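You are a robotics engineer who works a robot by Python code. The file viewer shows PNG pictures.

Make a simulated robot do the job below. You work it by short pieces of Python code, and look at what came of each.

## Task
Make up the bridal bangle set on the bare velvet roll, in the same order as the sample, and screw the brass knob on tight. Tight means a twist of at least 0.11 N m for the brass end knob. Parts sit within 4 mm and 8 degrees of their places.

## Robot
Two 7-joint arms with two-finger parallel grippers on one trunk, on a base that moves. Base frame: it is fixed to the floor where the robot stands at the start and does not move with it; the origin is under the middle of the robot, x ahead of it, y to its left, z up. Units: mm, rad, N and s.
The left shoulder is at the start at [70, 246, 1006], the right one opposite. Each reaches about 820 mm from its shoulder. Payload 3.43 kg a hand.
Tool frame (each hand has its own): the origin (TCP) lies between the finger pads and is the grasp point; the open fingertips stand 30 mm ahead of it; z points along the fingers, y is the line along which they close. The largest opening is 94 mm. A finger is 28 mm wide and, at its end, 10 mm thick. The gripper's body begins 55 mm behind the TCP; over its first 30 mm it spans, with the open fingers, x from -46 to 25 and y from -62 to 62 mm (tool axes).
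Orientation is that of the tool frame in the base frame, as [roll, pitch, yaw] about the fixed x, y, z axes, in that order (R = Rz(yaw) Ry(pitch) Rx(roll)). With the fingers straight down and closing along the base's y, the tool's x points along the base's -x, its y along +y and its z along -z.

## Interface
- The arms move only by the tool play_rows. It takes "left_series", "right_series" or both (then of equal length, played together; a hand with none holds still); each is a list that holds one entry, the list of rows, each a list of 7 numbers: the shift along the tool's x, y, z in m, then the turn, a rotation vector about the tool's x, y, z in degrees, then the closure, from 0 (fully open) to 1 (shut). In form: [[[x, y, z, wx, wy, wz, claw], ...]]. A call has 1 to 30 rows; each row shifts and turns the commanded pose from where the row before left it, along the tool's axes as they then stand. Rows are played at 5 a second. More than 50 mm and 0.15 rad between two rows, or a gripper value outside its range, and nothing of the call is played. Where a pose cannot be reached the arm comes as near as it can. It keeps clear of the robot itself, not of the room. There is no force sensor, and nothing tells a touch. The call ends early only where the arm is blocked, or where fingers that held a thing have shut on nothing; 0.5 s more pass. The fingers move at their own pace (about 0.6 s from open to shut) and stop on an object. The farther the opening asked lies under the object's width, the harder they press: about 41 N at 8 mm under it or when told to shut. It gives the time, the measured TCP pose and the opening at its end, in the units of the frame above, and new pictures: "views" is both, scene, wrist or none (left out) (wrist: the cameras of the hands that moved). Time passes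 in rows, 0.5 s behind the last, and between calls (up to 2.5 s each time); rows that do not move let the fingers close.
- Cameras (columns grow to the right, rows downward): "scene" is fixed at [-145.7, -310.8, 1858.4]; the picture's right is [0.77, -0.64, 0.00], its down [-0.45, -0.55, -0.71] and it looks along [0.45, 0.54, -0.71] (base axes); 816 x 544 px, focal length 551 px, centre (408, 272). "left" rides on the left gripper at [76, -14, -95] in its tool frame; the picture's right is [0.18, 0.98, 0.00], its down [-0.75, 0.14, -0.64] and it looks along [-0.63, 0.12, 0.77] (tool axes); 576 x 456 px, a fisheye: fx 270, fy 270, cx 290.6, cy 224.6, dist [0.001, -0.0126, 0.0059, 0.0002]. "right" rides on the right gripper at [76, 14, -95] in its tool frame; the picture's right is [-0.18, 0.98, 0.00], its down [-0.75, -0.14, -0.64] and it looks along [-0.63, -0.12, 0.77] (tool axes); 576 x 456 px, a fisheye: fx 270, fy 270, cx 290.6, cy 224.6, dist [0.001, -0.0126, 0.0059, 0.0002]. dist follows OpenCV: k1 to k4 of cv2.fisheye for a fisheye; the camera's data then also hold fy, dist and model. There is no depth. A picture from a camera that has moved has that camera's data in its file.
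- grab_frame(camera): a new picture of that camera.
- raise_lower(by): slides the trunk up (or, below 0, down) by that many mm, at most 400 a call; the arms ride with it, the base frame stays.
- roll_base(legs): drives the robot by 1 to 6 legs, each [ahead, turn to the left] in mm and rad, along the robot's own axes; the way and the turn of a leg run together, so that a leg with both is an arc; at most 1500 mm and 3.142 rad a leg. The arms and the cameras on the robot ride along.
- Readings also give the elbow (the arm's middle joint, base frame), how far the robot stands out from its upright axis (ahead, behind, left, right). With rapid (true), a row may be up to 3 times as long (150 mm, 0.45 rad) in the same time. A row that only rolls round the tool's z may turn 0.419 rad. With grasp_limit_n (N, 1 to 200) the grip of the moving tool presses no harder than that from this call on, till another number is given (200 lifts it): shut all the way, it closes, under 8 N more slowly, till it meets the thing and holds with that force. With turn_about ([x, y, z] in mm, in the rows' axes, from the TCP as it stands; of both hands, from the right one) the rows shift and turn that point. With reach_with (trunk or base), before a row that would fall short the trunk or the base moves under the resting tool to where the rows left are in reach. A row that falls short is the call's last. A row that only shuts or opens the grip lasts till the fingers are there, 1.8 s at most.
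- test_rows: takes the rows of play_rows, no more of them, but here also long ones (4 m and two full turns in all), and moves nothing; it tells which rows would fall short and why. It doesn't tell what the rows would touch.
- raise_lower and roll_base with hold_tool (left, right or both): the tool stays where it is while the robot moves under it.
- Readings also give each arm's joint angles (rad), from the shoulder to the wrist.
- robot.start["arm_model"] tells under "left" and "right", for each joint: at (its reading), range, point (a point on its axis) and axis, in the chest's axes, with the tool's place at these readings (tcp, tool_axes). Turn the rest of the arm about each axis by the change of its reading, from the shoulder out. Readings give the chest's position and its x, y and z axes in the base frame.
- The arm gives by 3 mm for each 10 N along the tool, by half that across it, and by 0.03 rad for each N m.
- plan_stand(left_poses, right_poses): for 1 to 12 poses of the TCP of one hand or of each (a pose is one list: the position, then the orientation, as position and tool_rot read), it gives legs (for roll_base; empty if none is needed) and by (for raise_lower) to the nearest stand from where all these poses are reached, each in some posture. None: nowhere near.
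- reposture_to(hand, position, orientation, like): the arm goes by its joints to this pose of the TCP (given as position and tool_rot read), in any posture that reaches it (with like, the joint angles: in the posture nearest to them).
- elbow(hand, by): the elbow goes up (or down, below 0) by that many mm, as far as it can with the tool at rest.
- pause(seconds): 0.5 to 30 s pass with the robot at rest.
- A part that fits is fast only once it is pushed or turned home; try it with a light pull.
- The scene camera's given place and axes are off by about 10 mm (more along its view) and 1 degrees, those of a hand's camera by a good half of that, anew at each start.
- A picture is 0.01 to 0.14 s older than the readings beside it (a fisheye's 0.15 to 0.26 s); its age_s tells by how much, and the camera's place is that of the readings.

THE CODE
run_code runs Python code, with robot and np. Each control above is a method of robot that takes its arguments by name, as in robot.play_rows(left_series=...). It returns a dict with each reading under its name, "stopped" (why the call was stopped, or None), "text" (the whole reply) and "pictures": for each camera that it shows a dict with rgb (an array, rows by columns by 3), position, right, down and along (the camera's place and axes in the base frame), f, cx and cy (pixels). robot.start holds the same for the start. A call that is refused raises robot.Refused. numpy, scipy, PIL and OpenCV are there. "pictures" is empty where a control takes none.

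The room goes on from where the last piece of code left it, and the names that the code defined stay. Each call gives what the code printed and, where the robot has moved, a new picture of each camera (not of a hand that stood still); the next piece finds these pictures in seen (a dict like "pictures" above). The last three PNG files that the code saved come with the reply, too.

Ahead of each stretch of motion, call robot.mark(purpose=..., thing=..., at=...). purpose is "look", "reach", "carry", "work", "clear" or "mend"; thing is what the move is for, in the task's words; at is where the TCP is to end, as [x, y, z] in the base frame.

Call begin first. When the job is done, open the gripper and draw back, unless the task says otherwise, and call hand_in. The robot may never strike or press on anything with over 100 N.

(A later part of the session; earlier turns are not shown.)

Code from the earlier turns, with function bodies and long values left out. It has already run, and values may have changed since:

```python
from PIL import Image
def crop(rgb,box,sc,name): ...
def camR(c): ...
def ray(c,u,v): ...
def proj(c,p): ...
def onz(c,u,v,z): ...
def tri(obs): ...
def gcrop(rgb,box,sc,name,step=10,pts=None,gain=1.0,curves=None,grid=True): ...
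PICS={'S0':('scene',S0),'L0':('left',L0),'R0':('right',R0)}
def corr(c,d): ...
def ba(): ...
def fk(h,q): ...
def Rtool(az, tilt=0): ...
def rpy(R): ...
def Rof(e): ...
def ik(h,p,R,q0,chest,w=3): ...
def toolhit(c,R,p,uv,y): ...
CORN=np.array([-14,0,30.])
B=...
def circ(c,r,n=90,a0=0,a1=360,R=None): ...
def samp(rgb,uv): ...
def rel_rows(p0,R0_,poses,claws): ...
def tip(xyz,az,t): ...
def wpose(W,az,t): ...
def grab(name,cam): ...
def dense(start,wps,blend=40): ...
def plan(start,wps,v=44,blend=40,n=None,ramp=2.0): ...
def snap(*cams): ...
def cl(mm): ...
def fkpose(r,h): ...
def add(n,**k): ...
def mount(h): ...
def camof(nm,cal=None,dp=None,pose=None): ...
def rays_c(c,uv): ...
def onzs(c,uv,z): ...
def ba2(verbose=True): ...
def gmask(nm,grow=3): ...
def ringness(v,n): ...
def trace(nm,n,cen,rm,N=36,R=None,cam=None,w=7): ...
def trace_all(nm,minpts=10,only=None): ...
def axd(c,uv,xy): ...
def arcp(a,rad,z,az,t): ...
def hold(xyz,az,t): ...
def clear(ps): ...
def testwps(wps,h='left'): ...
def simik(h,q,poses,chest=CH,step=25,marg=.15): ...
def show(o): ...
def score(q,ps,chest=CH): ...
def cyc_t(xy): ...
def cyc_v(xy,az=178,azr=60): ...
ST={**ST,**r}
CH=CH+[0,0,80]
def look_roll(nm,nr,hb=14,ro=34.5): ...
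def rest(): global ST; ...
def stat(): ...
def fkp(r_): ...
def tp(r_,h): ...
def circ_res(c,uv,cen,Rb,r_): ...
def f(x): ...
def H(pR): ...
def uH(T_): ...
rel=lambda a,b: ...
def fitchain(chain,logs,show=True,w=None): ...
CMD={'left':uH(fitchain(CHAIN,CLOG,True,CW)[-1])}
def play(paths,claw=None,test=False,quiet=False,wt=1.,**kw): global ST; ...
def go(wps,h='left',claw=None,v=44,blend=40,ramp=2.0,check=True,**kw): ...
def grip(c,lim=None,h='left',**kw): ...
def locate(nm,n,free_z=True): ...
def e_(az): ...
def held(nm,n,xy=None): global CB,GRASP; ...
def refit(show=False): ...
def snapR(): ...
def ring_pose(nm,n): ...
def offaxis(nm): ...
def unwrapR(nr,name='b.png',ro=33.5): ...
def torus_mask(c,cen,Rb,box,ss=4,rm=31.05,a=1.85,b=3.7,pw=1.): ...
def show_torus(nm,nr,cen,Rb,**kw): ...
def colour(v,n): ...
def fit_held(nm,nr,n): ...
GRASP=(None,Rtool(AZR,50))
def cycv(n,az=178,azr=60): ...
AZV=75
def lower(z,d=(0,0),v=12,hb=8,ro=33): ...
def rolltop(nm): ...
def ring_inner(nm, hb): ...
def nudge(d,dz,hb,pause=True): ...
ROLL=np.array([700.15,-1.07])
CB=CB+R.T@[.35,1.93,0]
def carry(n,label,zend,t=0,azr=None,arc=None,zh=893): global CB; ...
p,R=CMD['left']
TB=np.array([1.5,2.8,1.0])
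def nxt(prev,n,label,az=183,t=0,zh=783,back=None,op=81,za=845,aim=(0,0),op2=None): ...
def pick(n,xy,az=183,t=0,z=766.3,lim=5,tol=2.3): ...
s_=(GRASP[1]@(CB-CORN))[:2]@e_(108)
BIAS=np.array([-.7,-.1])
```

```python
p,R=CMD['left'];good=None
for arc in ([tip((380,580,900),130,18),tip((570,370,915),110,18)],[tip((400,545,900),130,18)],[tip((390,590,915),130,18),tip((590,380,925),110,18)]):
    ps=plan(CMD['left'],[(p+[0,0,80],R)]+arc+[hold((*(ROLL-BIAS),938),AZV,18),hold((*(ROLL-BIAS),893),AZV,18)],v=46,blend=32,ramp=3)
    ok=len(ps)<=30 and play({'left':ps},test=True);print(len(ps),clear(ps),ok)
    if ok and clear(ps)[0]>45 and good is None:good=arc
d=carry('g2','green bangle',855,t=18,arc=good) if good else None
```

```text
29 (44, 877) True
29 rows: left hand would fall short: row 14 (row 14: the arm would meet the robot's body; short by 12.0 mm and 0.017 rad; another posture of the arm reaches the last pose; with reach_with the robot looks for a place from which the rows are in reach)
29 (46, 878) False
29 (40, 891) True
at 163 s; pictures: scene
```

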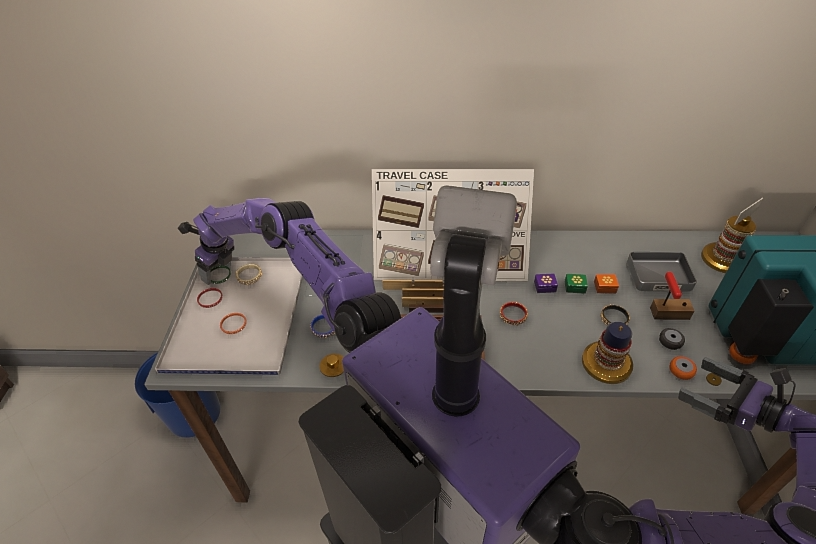

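```python
d=carry('g2','green bangle',855,t=18,arc=[tip((380,580,900),130,18),tip((570,370,915),110,18)])
```

```text
29 (44, 877)
left 29 rows t 169.3 p [699.96  -3.43 924.74] err [-1.03 -3.56 -1.41] rot [ 0.14 -0.19 -0.43] open 67.1 q [2.129, -0.262, 0.667, 1.045, -0.284, -1.59, -0.499] trunk 174.0 lean [0.0002, -0.0003]
t 169.8 [700.23  -2.35 925.11] fk [700.24  -2.37 925.11] [133.0, -0.5, 1086.7] [0.0002, -0.0002, 1.0]
pics ['L46']
pics ['R32']
bore centre [700.44  -2.67  29.67] minus model [0.25 0.69] mad 0.12
stud px [283.37 191.65] area 126 -> [700.16  -0.61]
off [ 0.28 -2.06] err [-0.77 -2.48] correction [-0.32  0.63]
bangle bottom [700.44  -2.67 891.95] off axis [ 0.29 -1.6 ]
at 170 s; pictures: scene, left, a.png
```

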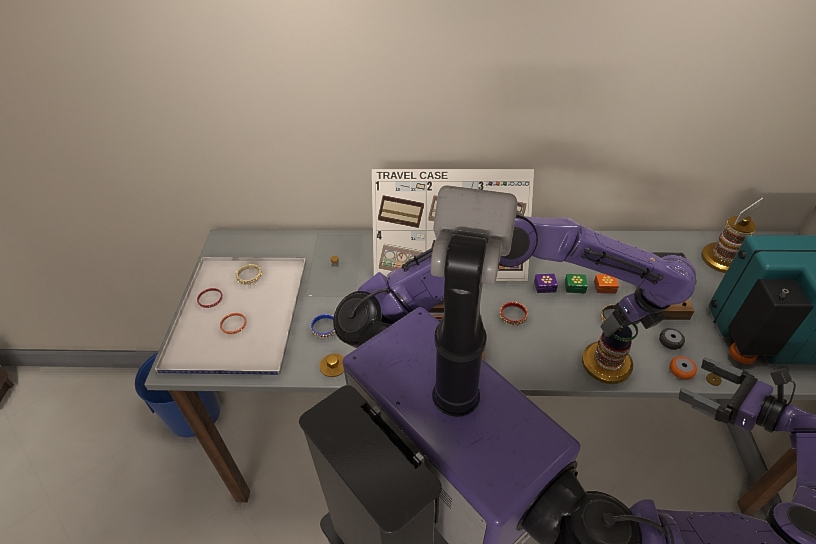

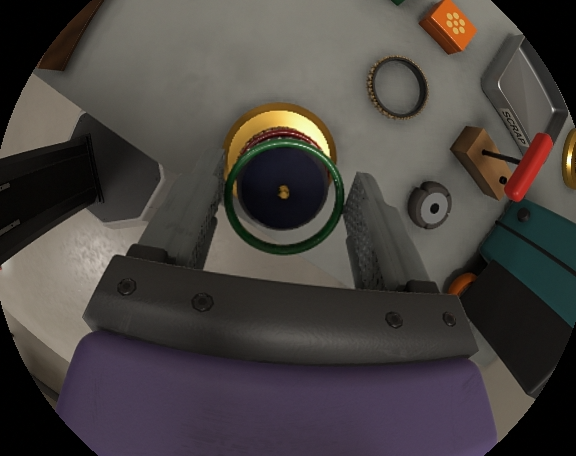

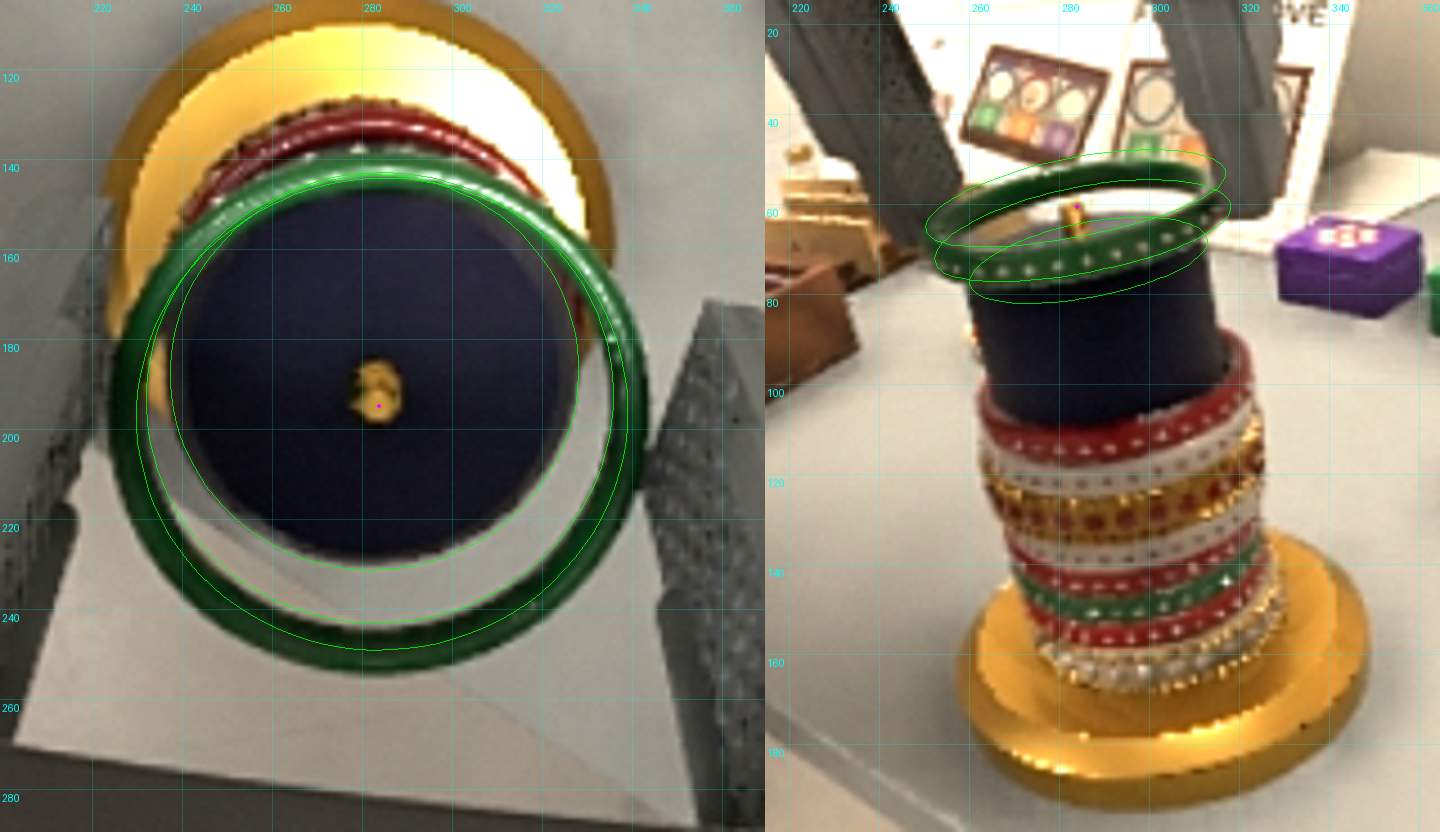

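```python
lower(855.5,(-.3,1.0),v=10)
```

```text
left 7 rows t 171.6 p [699.37   2.01 886.99] err [-1.32  0.87 -1.66] rot [ 0.2  -0.24 -0.47] open 67.2 q [2.079, -0.269, 0.628, 1.072, -0.337, -1.497, -0.51] trunk 174.0 lean [0.0002, -0.0003]
pics ['L47']
pics ['R33']
bangle bottom [699.6    1.7  853.84] off axis [-0.55  2.77]
at 172 s; pictures: scene, left, a.png
```

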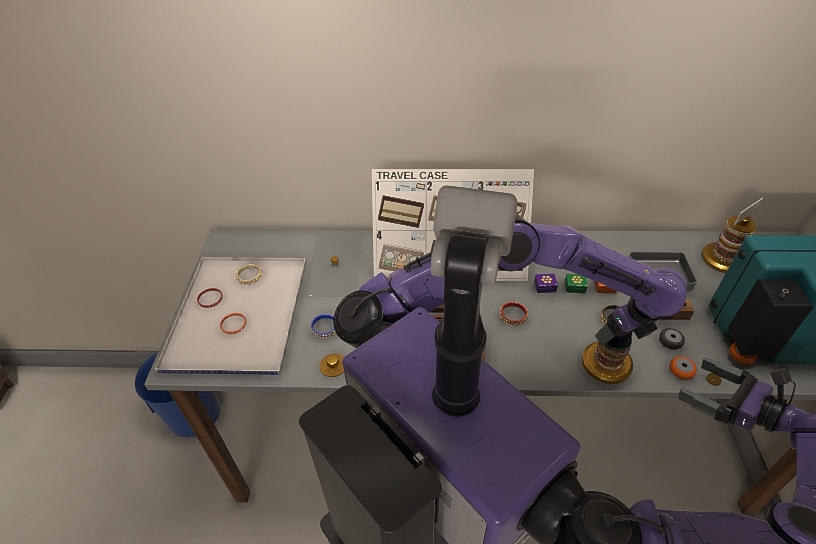

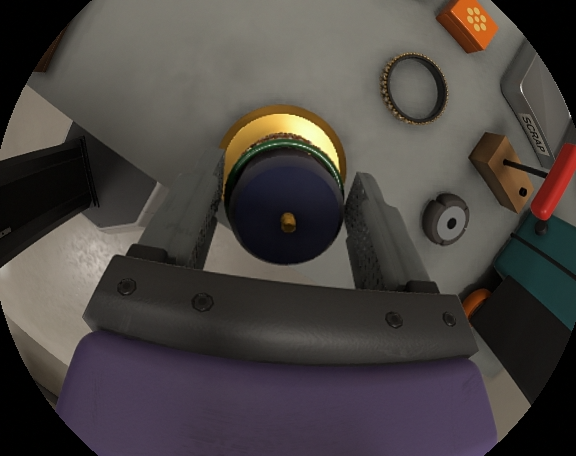

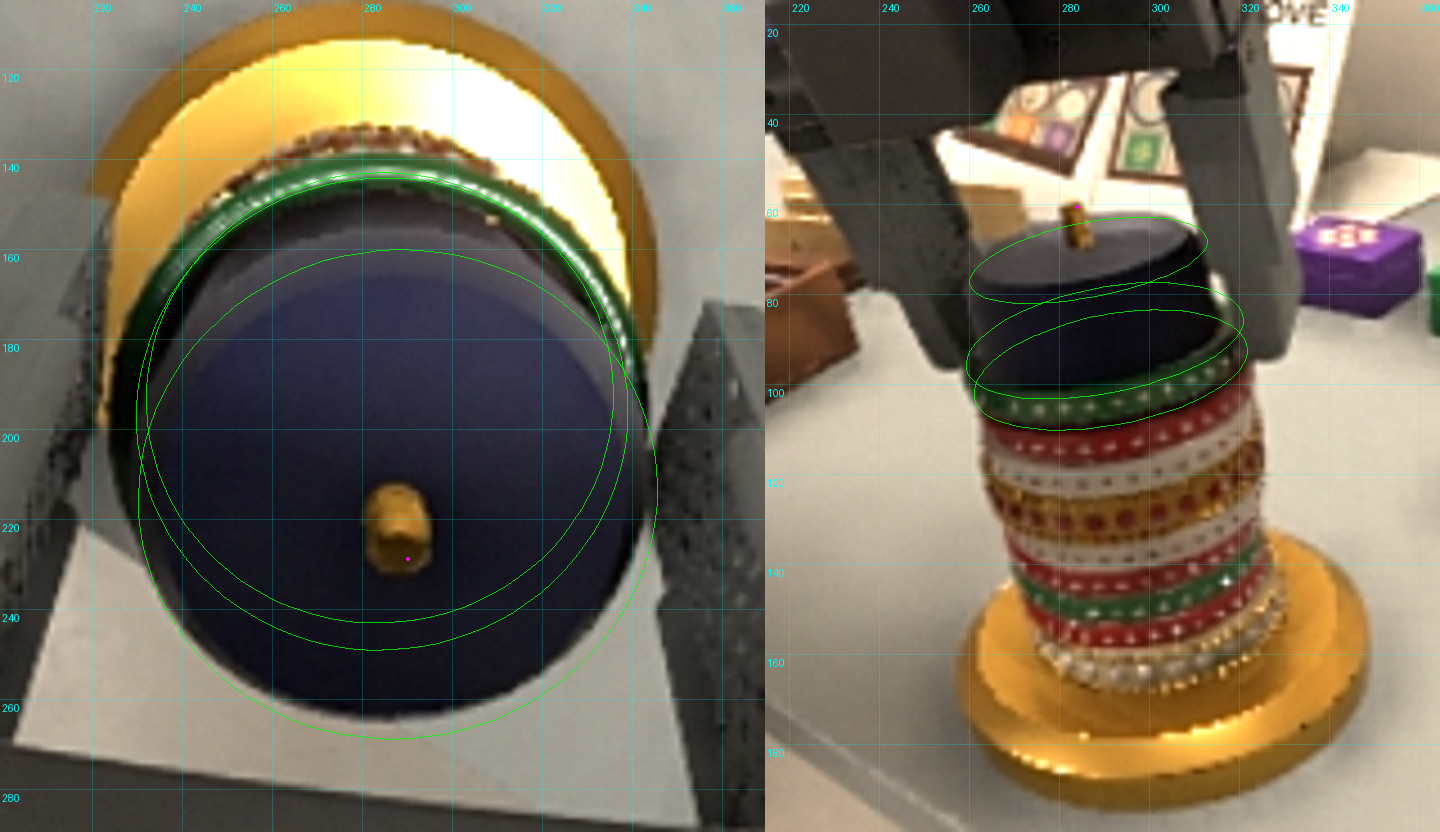

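```python
xy=nxt('green bangle','r2','red bangle',back=[tip((420,480,878),135,5)],op=81)
```

```text
27 (80, 845)
left 1 rows t 172.1 p [699.77   2.15 887.33] err [-0.93  1.02 -1.32] rot [ 0.22 -0.26 -0.47] open 81.6 q [2.079, -0.269, 0.628, 1.07, -0.337, -1.499, -0.51] trunk 174.0 lean [0.0002, -0.0001]
left 27 rows t 179.2 p [ 73.45 820.29 814.27] err [-2.33  3.62  1.27] rot [-0.11 -0.05 -0.32] open 81.6 q [2.19, 2.281, 1.602, 0.84, -1.518, -2.049, -0.744] trunk 174.0 lean [0.0001, 0.0003]
pics ['L48']
pics ['R34']
r2 at [ 77.51 819.67] map [ 77.27 819.48] floor 763.95 n 72 rms 0.4
r2 at [ 76.91 819.56] map [ 77.27 819.48] floor 764.97 n 72 rms 0.35
at 179 s; pictures: scene, left, b.png
```

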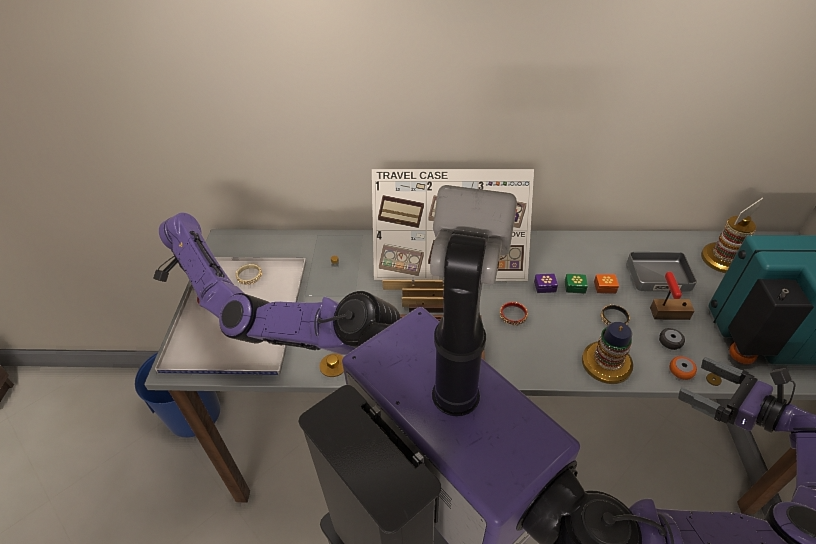

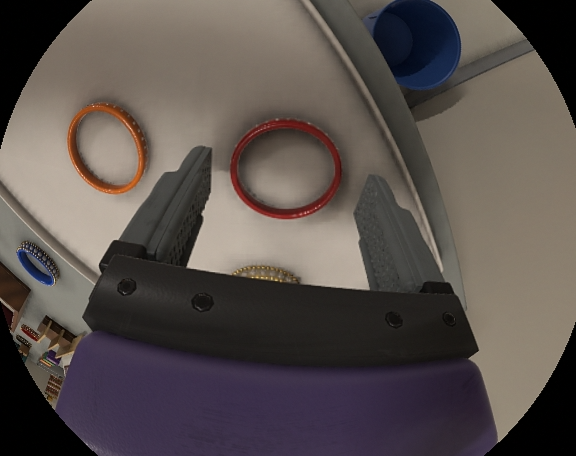

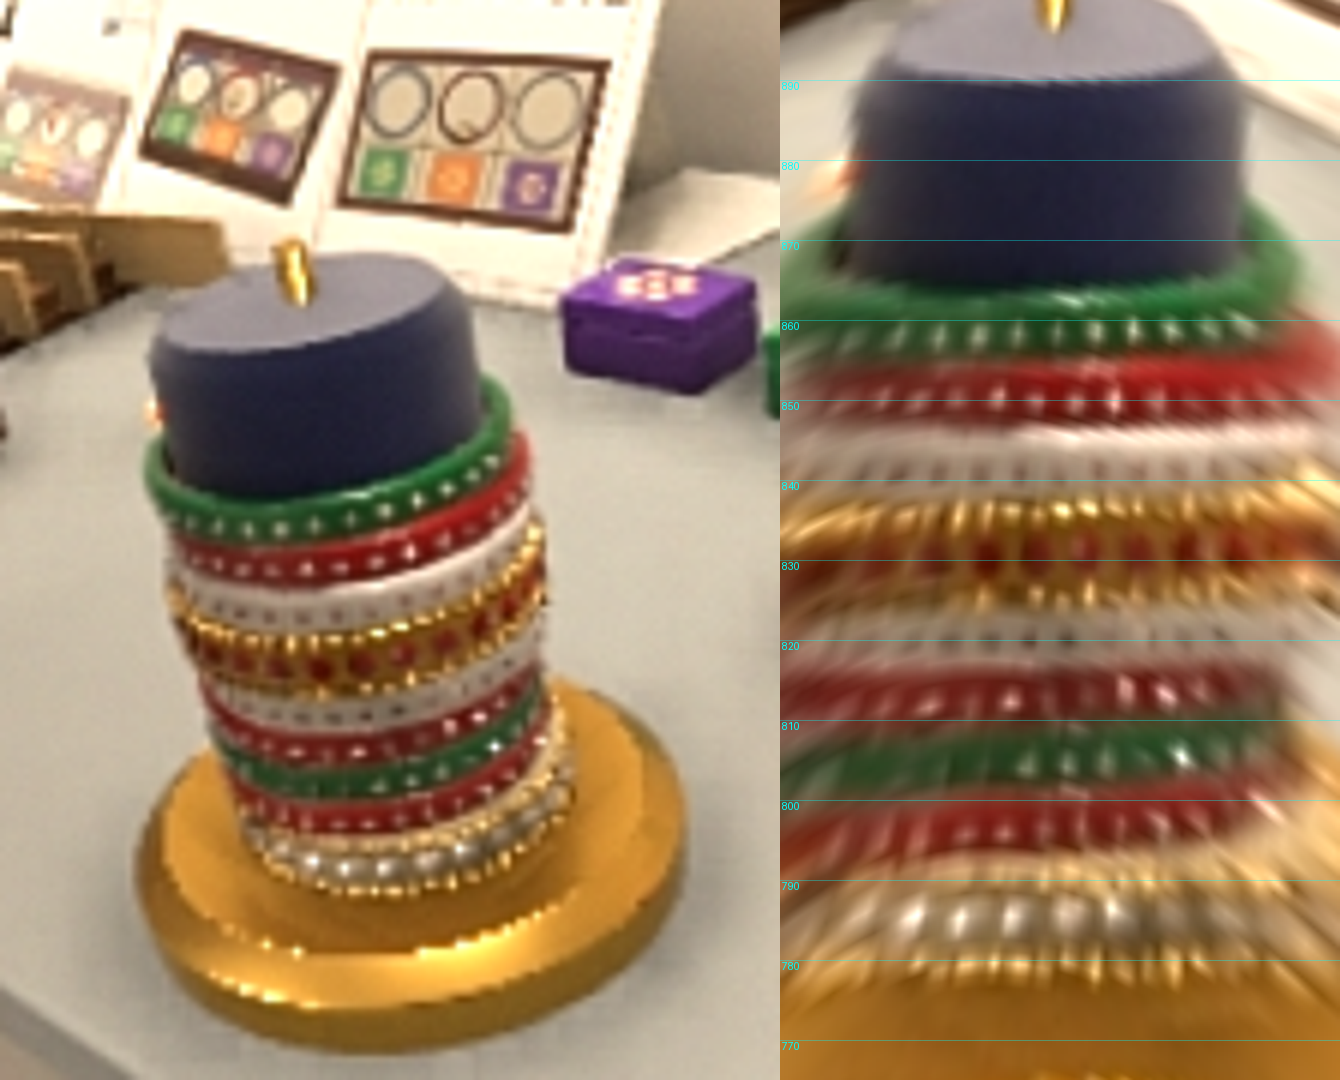

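```python
print(ST['left_elbow'])
ns,=snap('scene');a=PICS['S1'][1]['rgb'].astype(float);b=PICS[ns][1]['rgb'].astype(float)
Image.fromarray(np.clip(np.abs(a-b)*4,0,255).astype(np.uint8)).crop((130,140,816,420)).resize((1372,560)).save('c.png')
g=np.array([77.,819.6])
for arc in ([tip((420,480,893),132,0)],[tip((380,560,900),140,0),tip((560,350,915),110,0)]):
    w_=[tip((*g,766),183,0),tip((*g,846),183,0)]+arc+[tip((*ROLL,938),AZV,0),tip((*ROLL,863),AZV,0)]
    testwps(w_);ps=plan(CMD['left'],w_);print(clear(ps));show(simik('left',ST['left_joint angles'],ps,CH)[::2])
```

```text
[63.8, 482.4, 991.4]
pics ['S3']
every row is in reach
(81, 855)
[ 2.19  2.29  1.6   0.86 -1.51 -2.06 -0.72] 0.0 [ 65. 484. 989.]
[ 2.11  2.34  1.69  1.1  -1.3  -2.32 -0.49] 1.4 [ 47. 475. 997.]
[ 2.07  2.48  1.61  1.51 -1.09 -2.41 -0.28] 1.5 [ 18. 448. 986.]
[ 1.91  2.52  1.55  1.81 -0.98 -2.27 -0.23] 2.3 [  -3.  438. 1014.]
[ 1.83  2.49  1.53  2.03 -0.92 -2.22 -0.15] 0.9 [  -1.  446. 1030.]
[ 1.8   2.37  1.52  2.18 -0.87 -2.19 -0.05] 0.9 [  22.  470. 1043.]
[ 1.77  2.16  1.52  2.26 -0.84 -2.15  0.06] 0.9 [  69.  503. 1057.]
[ 1.76  1.92  1.52  2.31 -0.81 -2.11  0.17] 0.9 [ 132.  528. 1071.]
[ 1.75  1.64  1.52  2.3  -0.79 -2.07  0.27] 0.8 [ 213.  537. 1087.]
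[ 1.75  1.32  1.52  2.2  -0.79 -2.02  0.3 ] 0.9 [ 301.  519. 1103.]
[ 1.74  1.01  1.54  2.03 -0.78 -1.99  0.27] 0.9 [ 378.  476. 1115.]
[ 1.72  0.71  1.56  1.79 -0.78 -2.    0.18] 0.9 [ 438.  413. 1122.]
[ 1.7   0.42  1.59  1.47 -0.78 -2.03  0.03] 1.0 [ 477.  336. 1122.]
[ 1.62  0.16  1.62  1.15 -0.88 -2.01 -0.17] 0.7 [ 493.  263. 1102.]
[ 1.54  0.16  1.6   1.16 -0.98 -1.93 -0.21] 0.1 [ 493.  263. 1080.]
every row is in reach
(67, 864)
[ 2.19  2.29  1.6   0.86 -1.51 -2.06 -0.72] 0.0 [ 65. 484. 989.]
[ 2.11  2.33  1.69  1.09 -1.3  -2.32 -0.49] 1.4 [ 48. 476. 998.]
[ 2.07  2.45  1.61  1.49 -1.08 -2.41 -0.28] 1.5 [ 23. 454. 990.]
[ 2.    2.47  1.56  1.76 -0.95 -2.41 -0.16] 1.1 [ 14. 449. 999.]
[ 1.95  2.41  1.52  1.96 -0.86 -2.38 -0.06] 1.0 [  21.  462. 1013.]
[ 1.91  2.27  1.5   2.09 -0.81 -2.34  0.03] 0.9 [  49.  487. 1029.]
[ 1.91  2.08  1.46  2.17 -0.78 -2.28  0.1 ] 0.9 [  93.  513. 1045.]
[ 1.91  1.84  1.41  2.18 -0.78 -2.19  0.14] 0.8 [ 158.  533. 1065.]
[ 1.91  1.55  1.37  2.11 -0.79 -2.08  0.13] 0.8 [ 237.  535. 1092.]
[ 1.89  1.27  1.37  2.02 -0.79 -1.98  0.11] 0.8 [ 313.  514. 1117.]
[ 1.86  0.99  1.39  1.91 -0.77 -1.93  0.09] 0.8 [ 380.  472. 1134.]
[ 1.83  0.7   1.43  1.71 -0.76 -1.91  0.03] 0.9 [ 435.  411. 1143.]
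[ 1.79  0.41  1.47  1.44 -0.74 -1.93 -0.07] 1.0 [ 474.  335. 1144.]
[ 1.7   0.16  1.49  1.15 -0.81 -1.91 -0.23] 0.6 [ 491.  262. 1123.]
[ 1.63  0.16  1.47  1.16 -0.9  -1.83 -0.27] 0.1 [ 493.  262. 1101.]
at 179 s; pictures: scene, c.png
```

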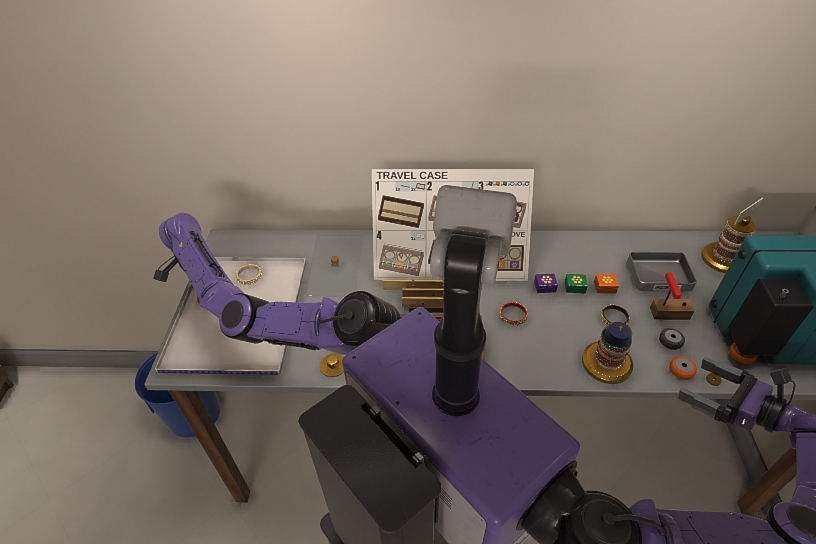

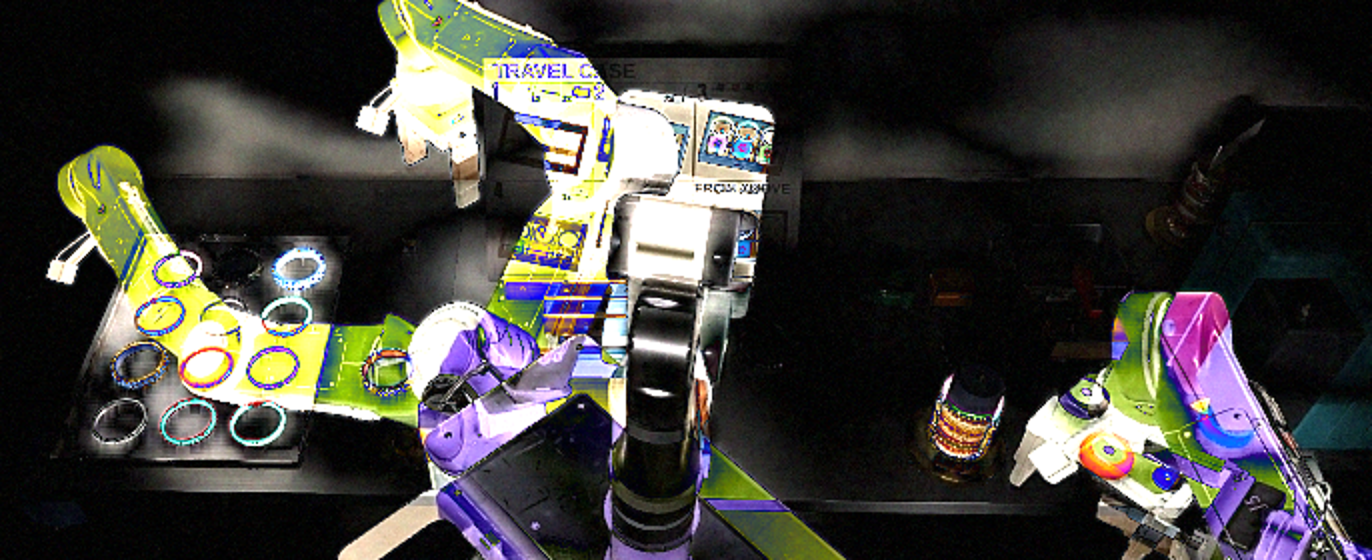

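```python
def pick(n,xy,az=183,t=0,z=766.3,lim=5):
    e=tp(ST,'left')[0]-CMD['left'][0];c=.3*e+.7*np.array([2.2,2.6,1.0])
    go([tip(np.r_[xy,z]-c,az,t)],v=8,ramp=1.5,check=False)
    p,R=tp(ST,'left');e=p+R@np.array([0,0,30.])-np.r_[xy,z];print('tip err',e)
    assert (np.abs(e)<[4,3,1.7]).all()
    grip(1,lim);assert 64<ST['left_opening']<73
    nm,=snap('left');held(nm,n);CB[1]=.1
pick('r2',g)
assert np.abs(CB[:2]).max()<5
CB[0]+=.4;BIAS=np.array([-.8,.3])
d=carry('r2','red bangle',863,arc=[tip((380,560,900),140,0),tip((560,350,915),110,0)])
```

```text
left 4 rows t 180.3 p [ 76.88 820.14 796.78] err [0.72 3.44 1.56] rot [-0.13 -0.03 -0.34] open 81.6 q [2.241, 2.281, 1.571, 0.817, -1.571, -2.009, -0.775] trunk 174.0 lean [0.0001, 0.0001]
tip err [-0.1   0.47  0.48]
left 1 rows t 181.7 p [ 77.34 820.72 797.06] err [1.18 4.03 1.84] rot [-0.11 -0.06 -0.34] open 66.8 q [2.241, 2.278, 1.571, 0.813, -1.571, -2.007, -0.777] trunk 174.0 lean [0.0001, 0.0002]
pics ['L49']
r2 at [ 77.07 820.37] map [ 77.27 819.48] floor 764.99 n 48 rms 0.45
CB [ 0.32 -0.28 32.06]
29 (68, 867)
left 29 rows t 188.0 p [698.83  -0.98 926.12] err [-1.84  1.06  1.06] rot [ 0.13  0.13 -0.48] open 66.8 q [1.7, 0.155, 1.464, 1.154, -0.819, -1.878, -0.253] trunk 174.0 lean [0.0002, -0.0002]
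t 188.5 [699.34  -0.42 926.14] fk [699.35  -0.6  926.15] [134.3, 0.1, 1086.9] [0.0002, -0.0002, 1.0]
pics ['L50']
pics ['R35']
bore centre [699.38   0.16  28.65] minus model [-0.22 -0.13] mad 0.13
stud px [288.63 175.97] area 179 -> [699.99  -0.29]
off [-0.61  0.45] err [-1.33  1.62] correction [0.29 0.35]
bangle bottom [699.38   0.16 894.08] off axis [-0.77  1.23]
at 188 s; pictures: scene, left, a.png
```

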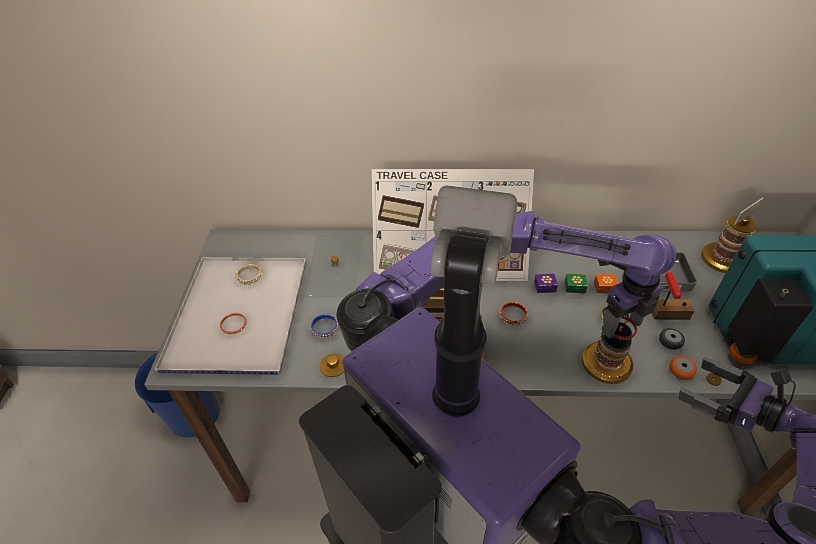

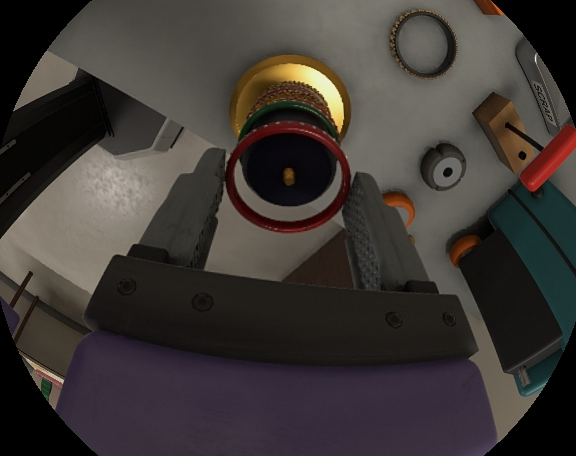

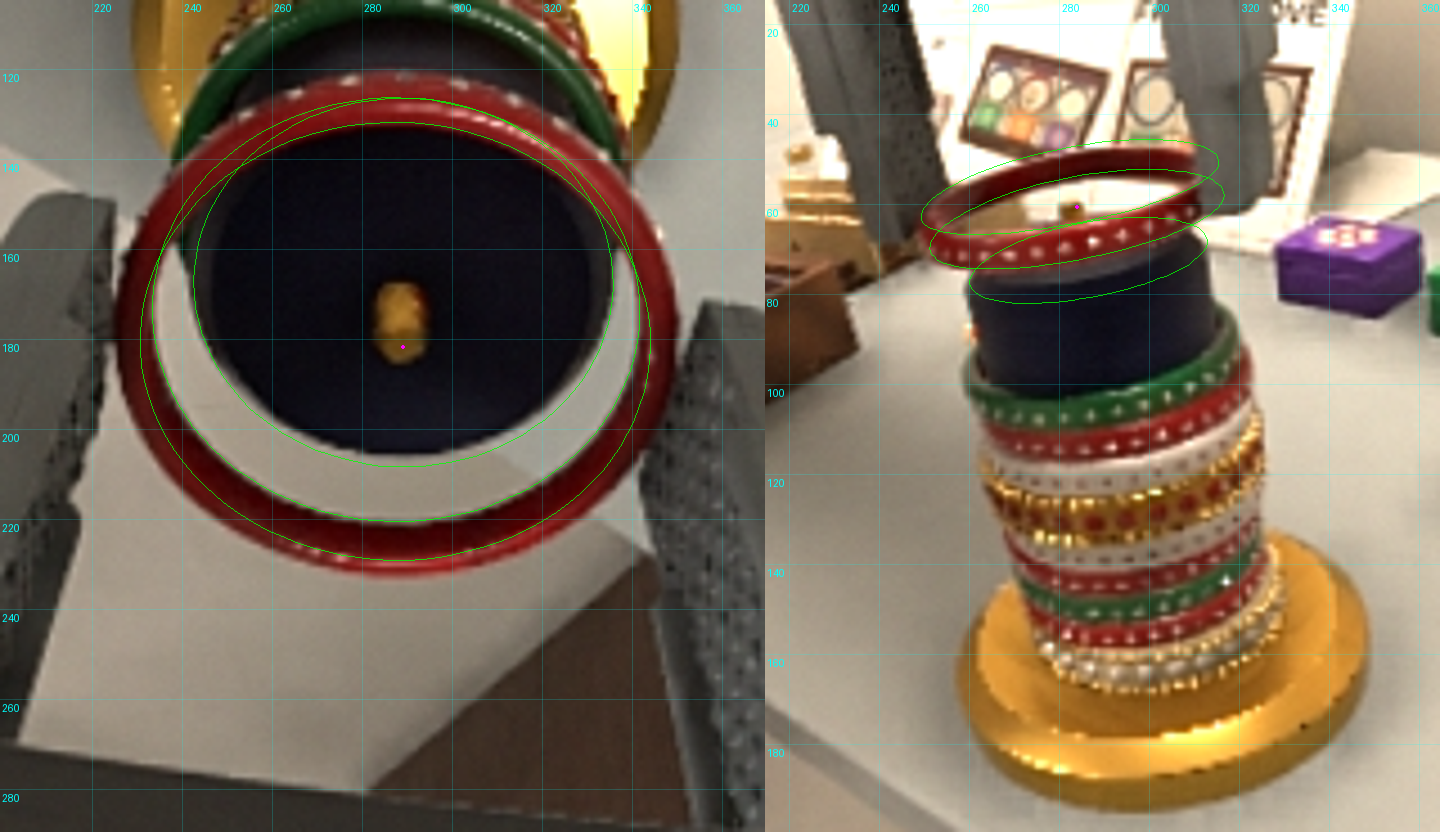

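```python
lower(863.0,(.2,-.1),v=9)
p,R=CMD['left']
bk=[tip((550,350,905),110,0),tip((370,550,890),140,0)]
w_=[(p+[0,0,65],R)]+bk+[tip((*B['s1'],845),183,0),tip((*B['s1'],766),183,0),tip((*B['s1'],845),183,0)]+bk[::-1]+[tip((*ROLL,938),AZV,0)]
testwps(w_);print(clear(plan(CMD['left'],w_[:5])));show(simik('left',ST['left_joint angles'],w_,CH))
```

```text
left 6 rows t 190.0 p [698.87  -1.   894.4 ] err [-2.    1.14 -0.66] rot [ 0.04  0.07 -0.4 ] open 66.8 q [1.639, 0.159, 1.461, 1.161, -0.894, -1.824, -0.272] trunk 174.0 lean [0.0002, -0.0002]
pics ['L51']
pics ['R36']
bangle bottom [698.9   -0.44 862.34] off axis [-1.25  0.63]
every row is in reach
(64, 857)
[ 1.75  0.14  1.49  1.12 -0.75 -1.95 -0.22] 0.5 [ 489.  258. 1135.]
[ 1.9   1.44  1.34  2.1  -0.82 -2.    0.09] 1.0 [ 267.  529. 1101.]
[ 1.91  2.27  1.47  2.16 -0.82 -2.3   0.04] 1.1 [  50.  487. 1029.]
[ 2.15  2.11  1.51  0.97 -1.3  -2.19 -0.36] 2.0 [  99.  509. 1016.]
[ 2.27  2.15  1.29  0.9  -1.43 -1.94 -0.52] 0.6 [105. 504. 993.]
[ 2.15  2.11  1.51  0.97 -1.3  -2.19 -0.36] 0.5 [  99.  509. 1016.]
[ 1.94  2.27  1.45  2.16 -0.81 -2.33  0.06] 1.2 [  51.  487. 1024.]
[ 1.96  1.44  1.28  2.1  -0.82 -1.99  0.09] 1.1 [ 267.  529. 1103.]
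[ 1.79  0.14  1.45  1.12 -0.71 -1.93 -0.24] 1.6 [ 487.  258. 1146.]
at 190 s; pictures: scene, left, a.png
```

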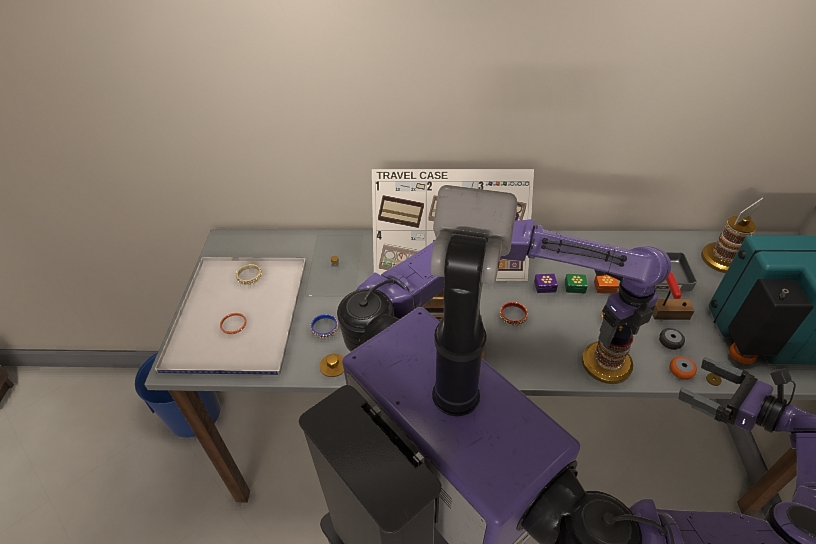

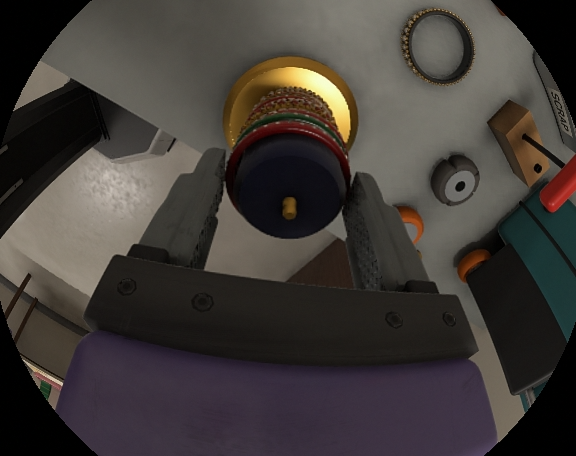

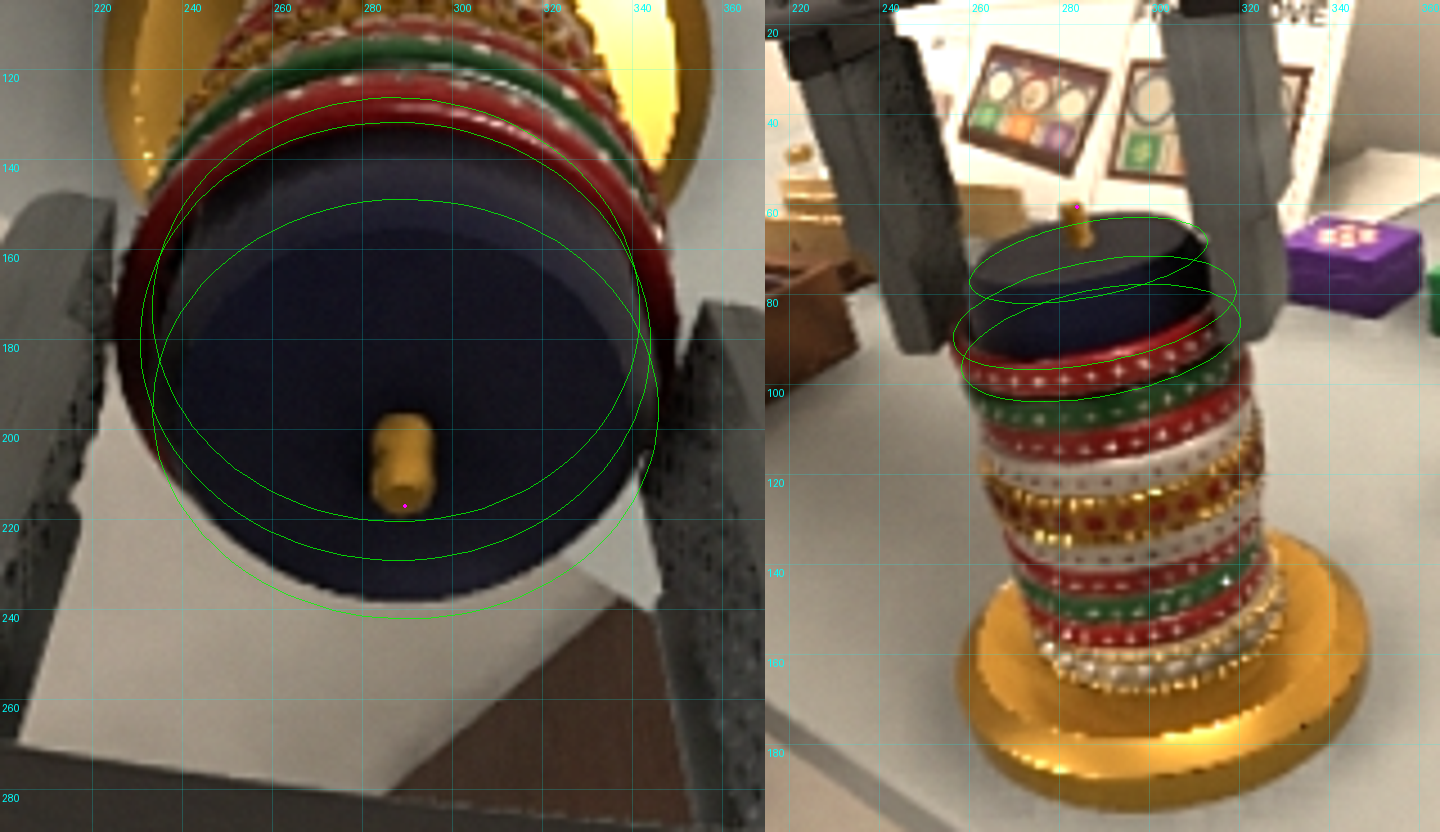

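```python
TB=np.array([.8,3.3,1.])
xy=nxt('red bangle','s1','last stone bangle',back=bk,op=83,zh=788)
assert np.abs(xy-B['s1']).max()<3.5
pick('s1',(xy+B['s1'])/2+[.5,-.5],z=767.3,lim=8)
assert np.abs(CB[:2]).max()<5
CB[0]+=1.;BIAS=np.array([-1.6,.5])
d=carry('s1','last stone bangle',871,arc=[tip((370,550,895),140,0),tip((555,350,915),110,0)])
```

```text
26 (58, 854)
left 1 rows t 190.5 p [698.98  -1.46 894.33] err [-1.88  0.68 -0.73] rot [ 0.04  0.06 -0.4 ] open 82.6 q [1.639, 0.157, 1.461, 1.159, -0.894, -1.824, -0.272] trunk 174.0 lean [0.0002, -0.0002]
left 26 rows t 196.3 p [200.93 825.53 821.45] err [1.87 3.07 3.45] rot [ 0.13  0.   -0.2 ] open 82.6 q [2.185, 2.14, 1.354, 0.937, -1.358, -1.99, -0.475] trunk 174.0 lean [0.0001, 0.0002]
pics ['L52']
pics ['R37']
s1 at [197.04 826.07] map [199.85 825.76] floor 767.45 n 71 rms 1.65
s1 at [197.79 825.96] map [199.85 825.76] floor 765.01 n 72 rms 1.44
left 5 rows t 197.6 p [199.71 825.93 795.88] err [2.49 3.31 0.31] rot [ 0.17  0.04 -0.22] open 82.6 q [2.239, 2.149, 1.286, 0.904, -1.407, -1.92, -0.527] trunk 174.0 lean [0.0001, 0.0002]
tip err [ 0.37  0.66 -1.42]
left 1 rows t 199.4 p [200.35 826.13 796.3 ] err [3.13 3.51 0.73] rot [ 0.16 -0.07 -0.18] open 68.0 q [2.238, 2.147, 1.286, 0.902, -1.403, -1.918, -0.527] trunk 174.0 lean [0.0001, 0.0]
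pics ['L53']
s1 at [199.73 826.98] map [199.85 825.76] floor 765.03 n 47 rms 2.15
CB [ 0.62  0.79 31.3 ]
27 (62, 859)
left 27 rows t 205.3 p [698.08  -3.03 926.08] err [-3.15  0.08  1.78] rot [-0.03  0.17 -0.55] open 68.1 q [1.691, 0.154, 1.478, 1.154, -0.826, -1.885, -0.246] trunk 174.0 lean [0.0002, -0.0003]
t 205.8 [698.7   -2.61 926.08] fk [698.79  -2.49 926.16] [133.0, -0.0, 1085.0] [0.0002, -0.0002, 1.0]
pics ['L54']
pics ['R38']
bore centre [698.98  -1.48  29.6 ] minus model [-0.18 -0.39] mad 0.1
stud px [289.66 174.  ] area 192 -> [699.97  -1.32]
off [-0.99 -0.16] err [-2.53  0.5 ] correction [0.43 0.16]
bangle bottom [698.98  -1.48 894.78] off axis [-1.17 -0.41]
at 206 s; pictures: scene, left, b.png, a.png
```

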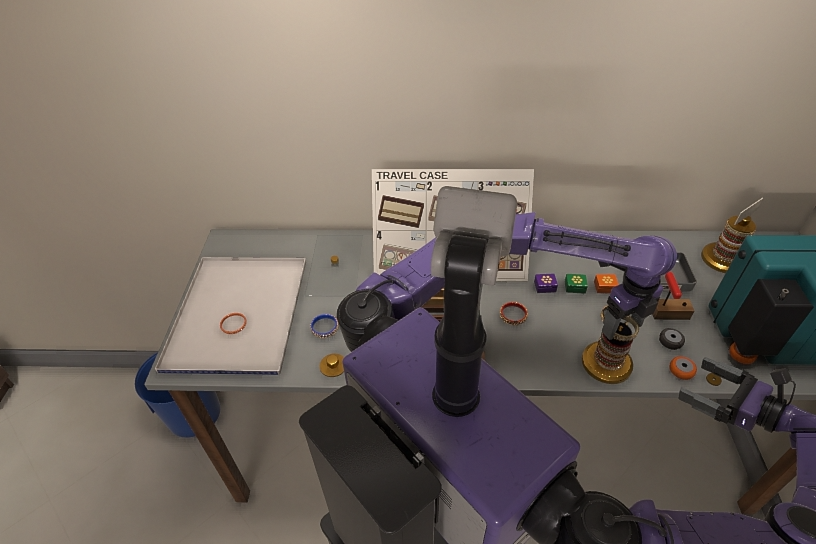

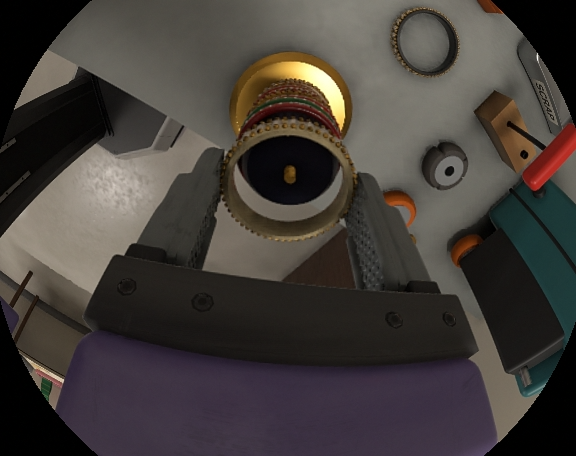

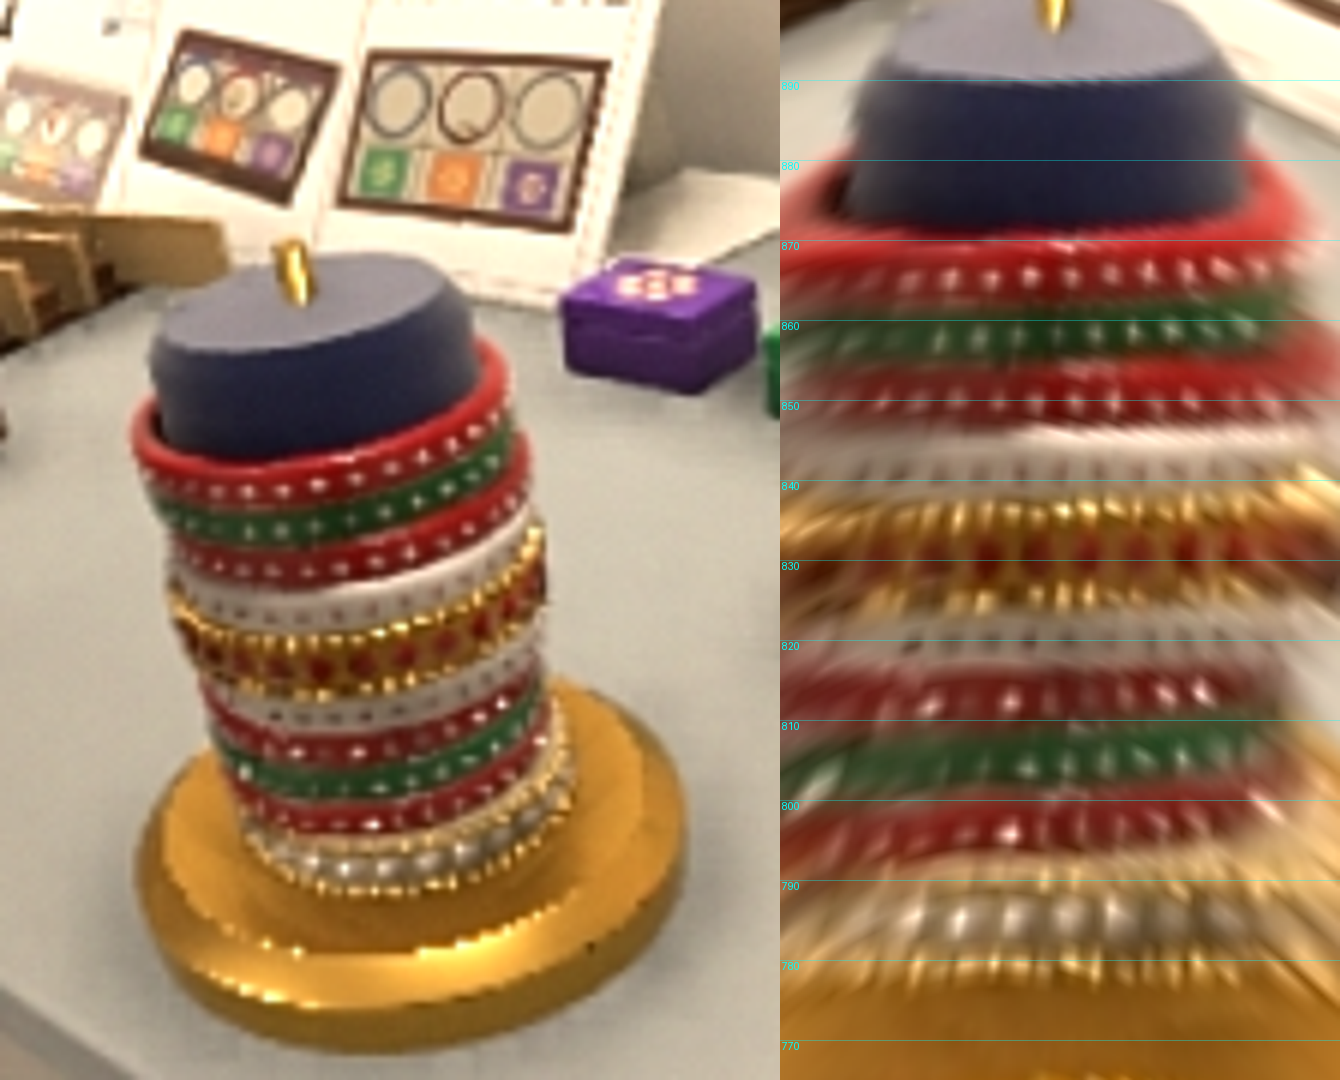

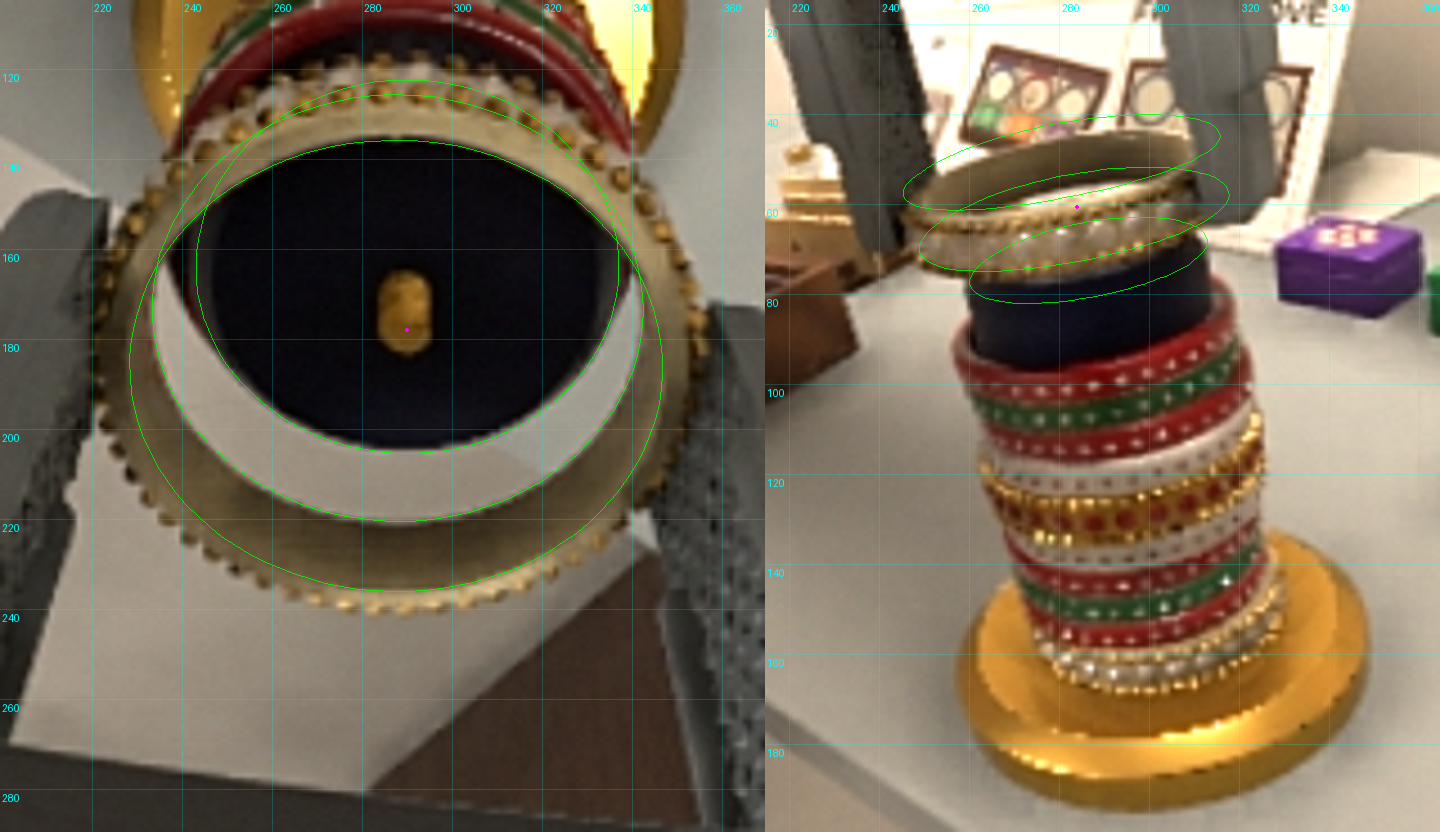

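```python
lower(871.2,(.5,.2),v=8,hb=14,ro=34.5)
ns,=snap('scene')
ims=[gcrop(PICS[k][1]['rgb'],b,sc,'c.png',gain=1.6) for k,b,sc in(('L0',(155,10,225,80),8),('L20',(65,210,135,280),8),(ns,(315,348,350,383),16))]
o=Image.new('RGB',(1680,560))
for i,im in enumerate(ims):o.paste(im,(560*i,0))
o.save('c.png')
gcrop(PICS['L15'][1]['rgb'],(0,205,60,300),8,'b.png',gain=1.6)
```

```text
left 6 rows t 207.6 p [699.52  -2.7  904.11] err [-2.22  0.21  1.61] rot [ 0.11 -0.02 -0.51] open 68.1 q [1.646, 0.154, 1.48, 1.155, -0.885, -1.854, -0.257] trunk 174.0 lean [0.0004, 0.0003]
pics ['L55']
pics ['R39']
bangle bottom [699.88  -1.5  872.81] off axis [-0.27 -0.43]
pics ['S4']
at 208 s; pictures: scene, left, a.png, c.png, b.png
```

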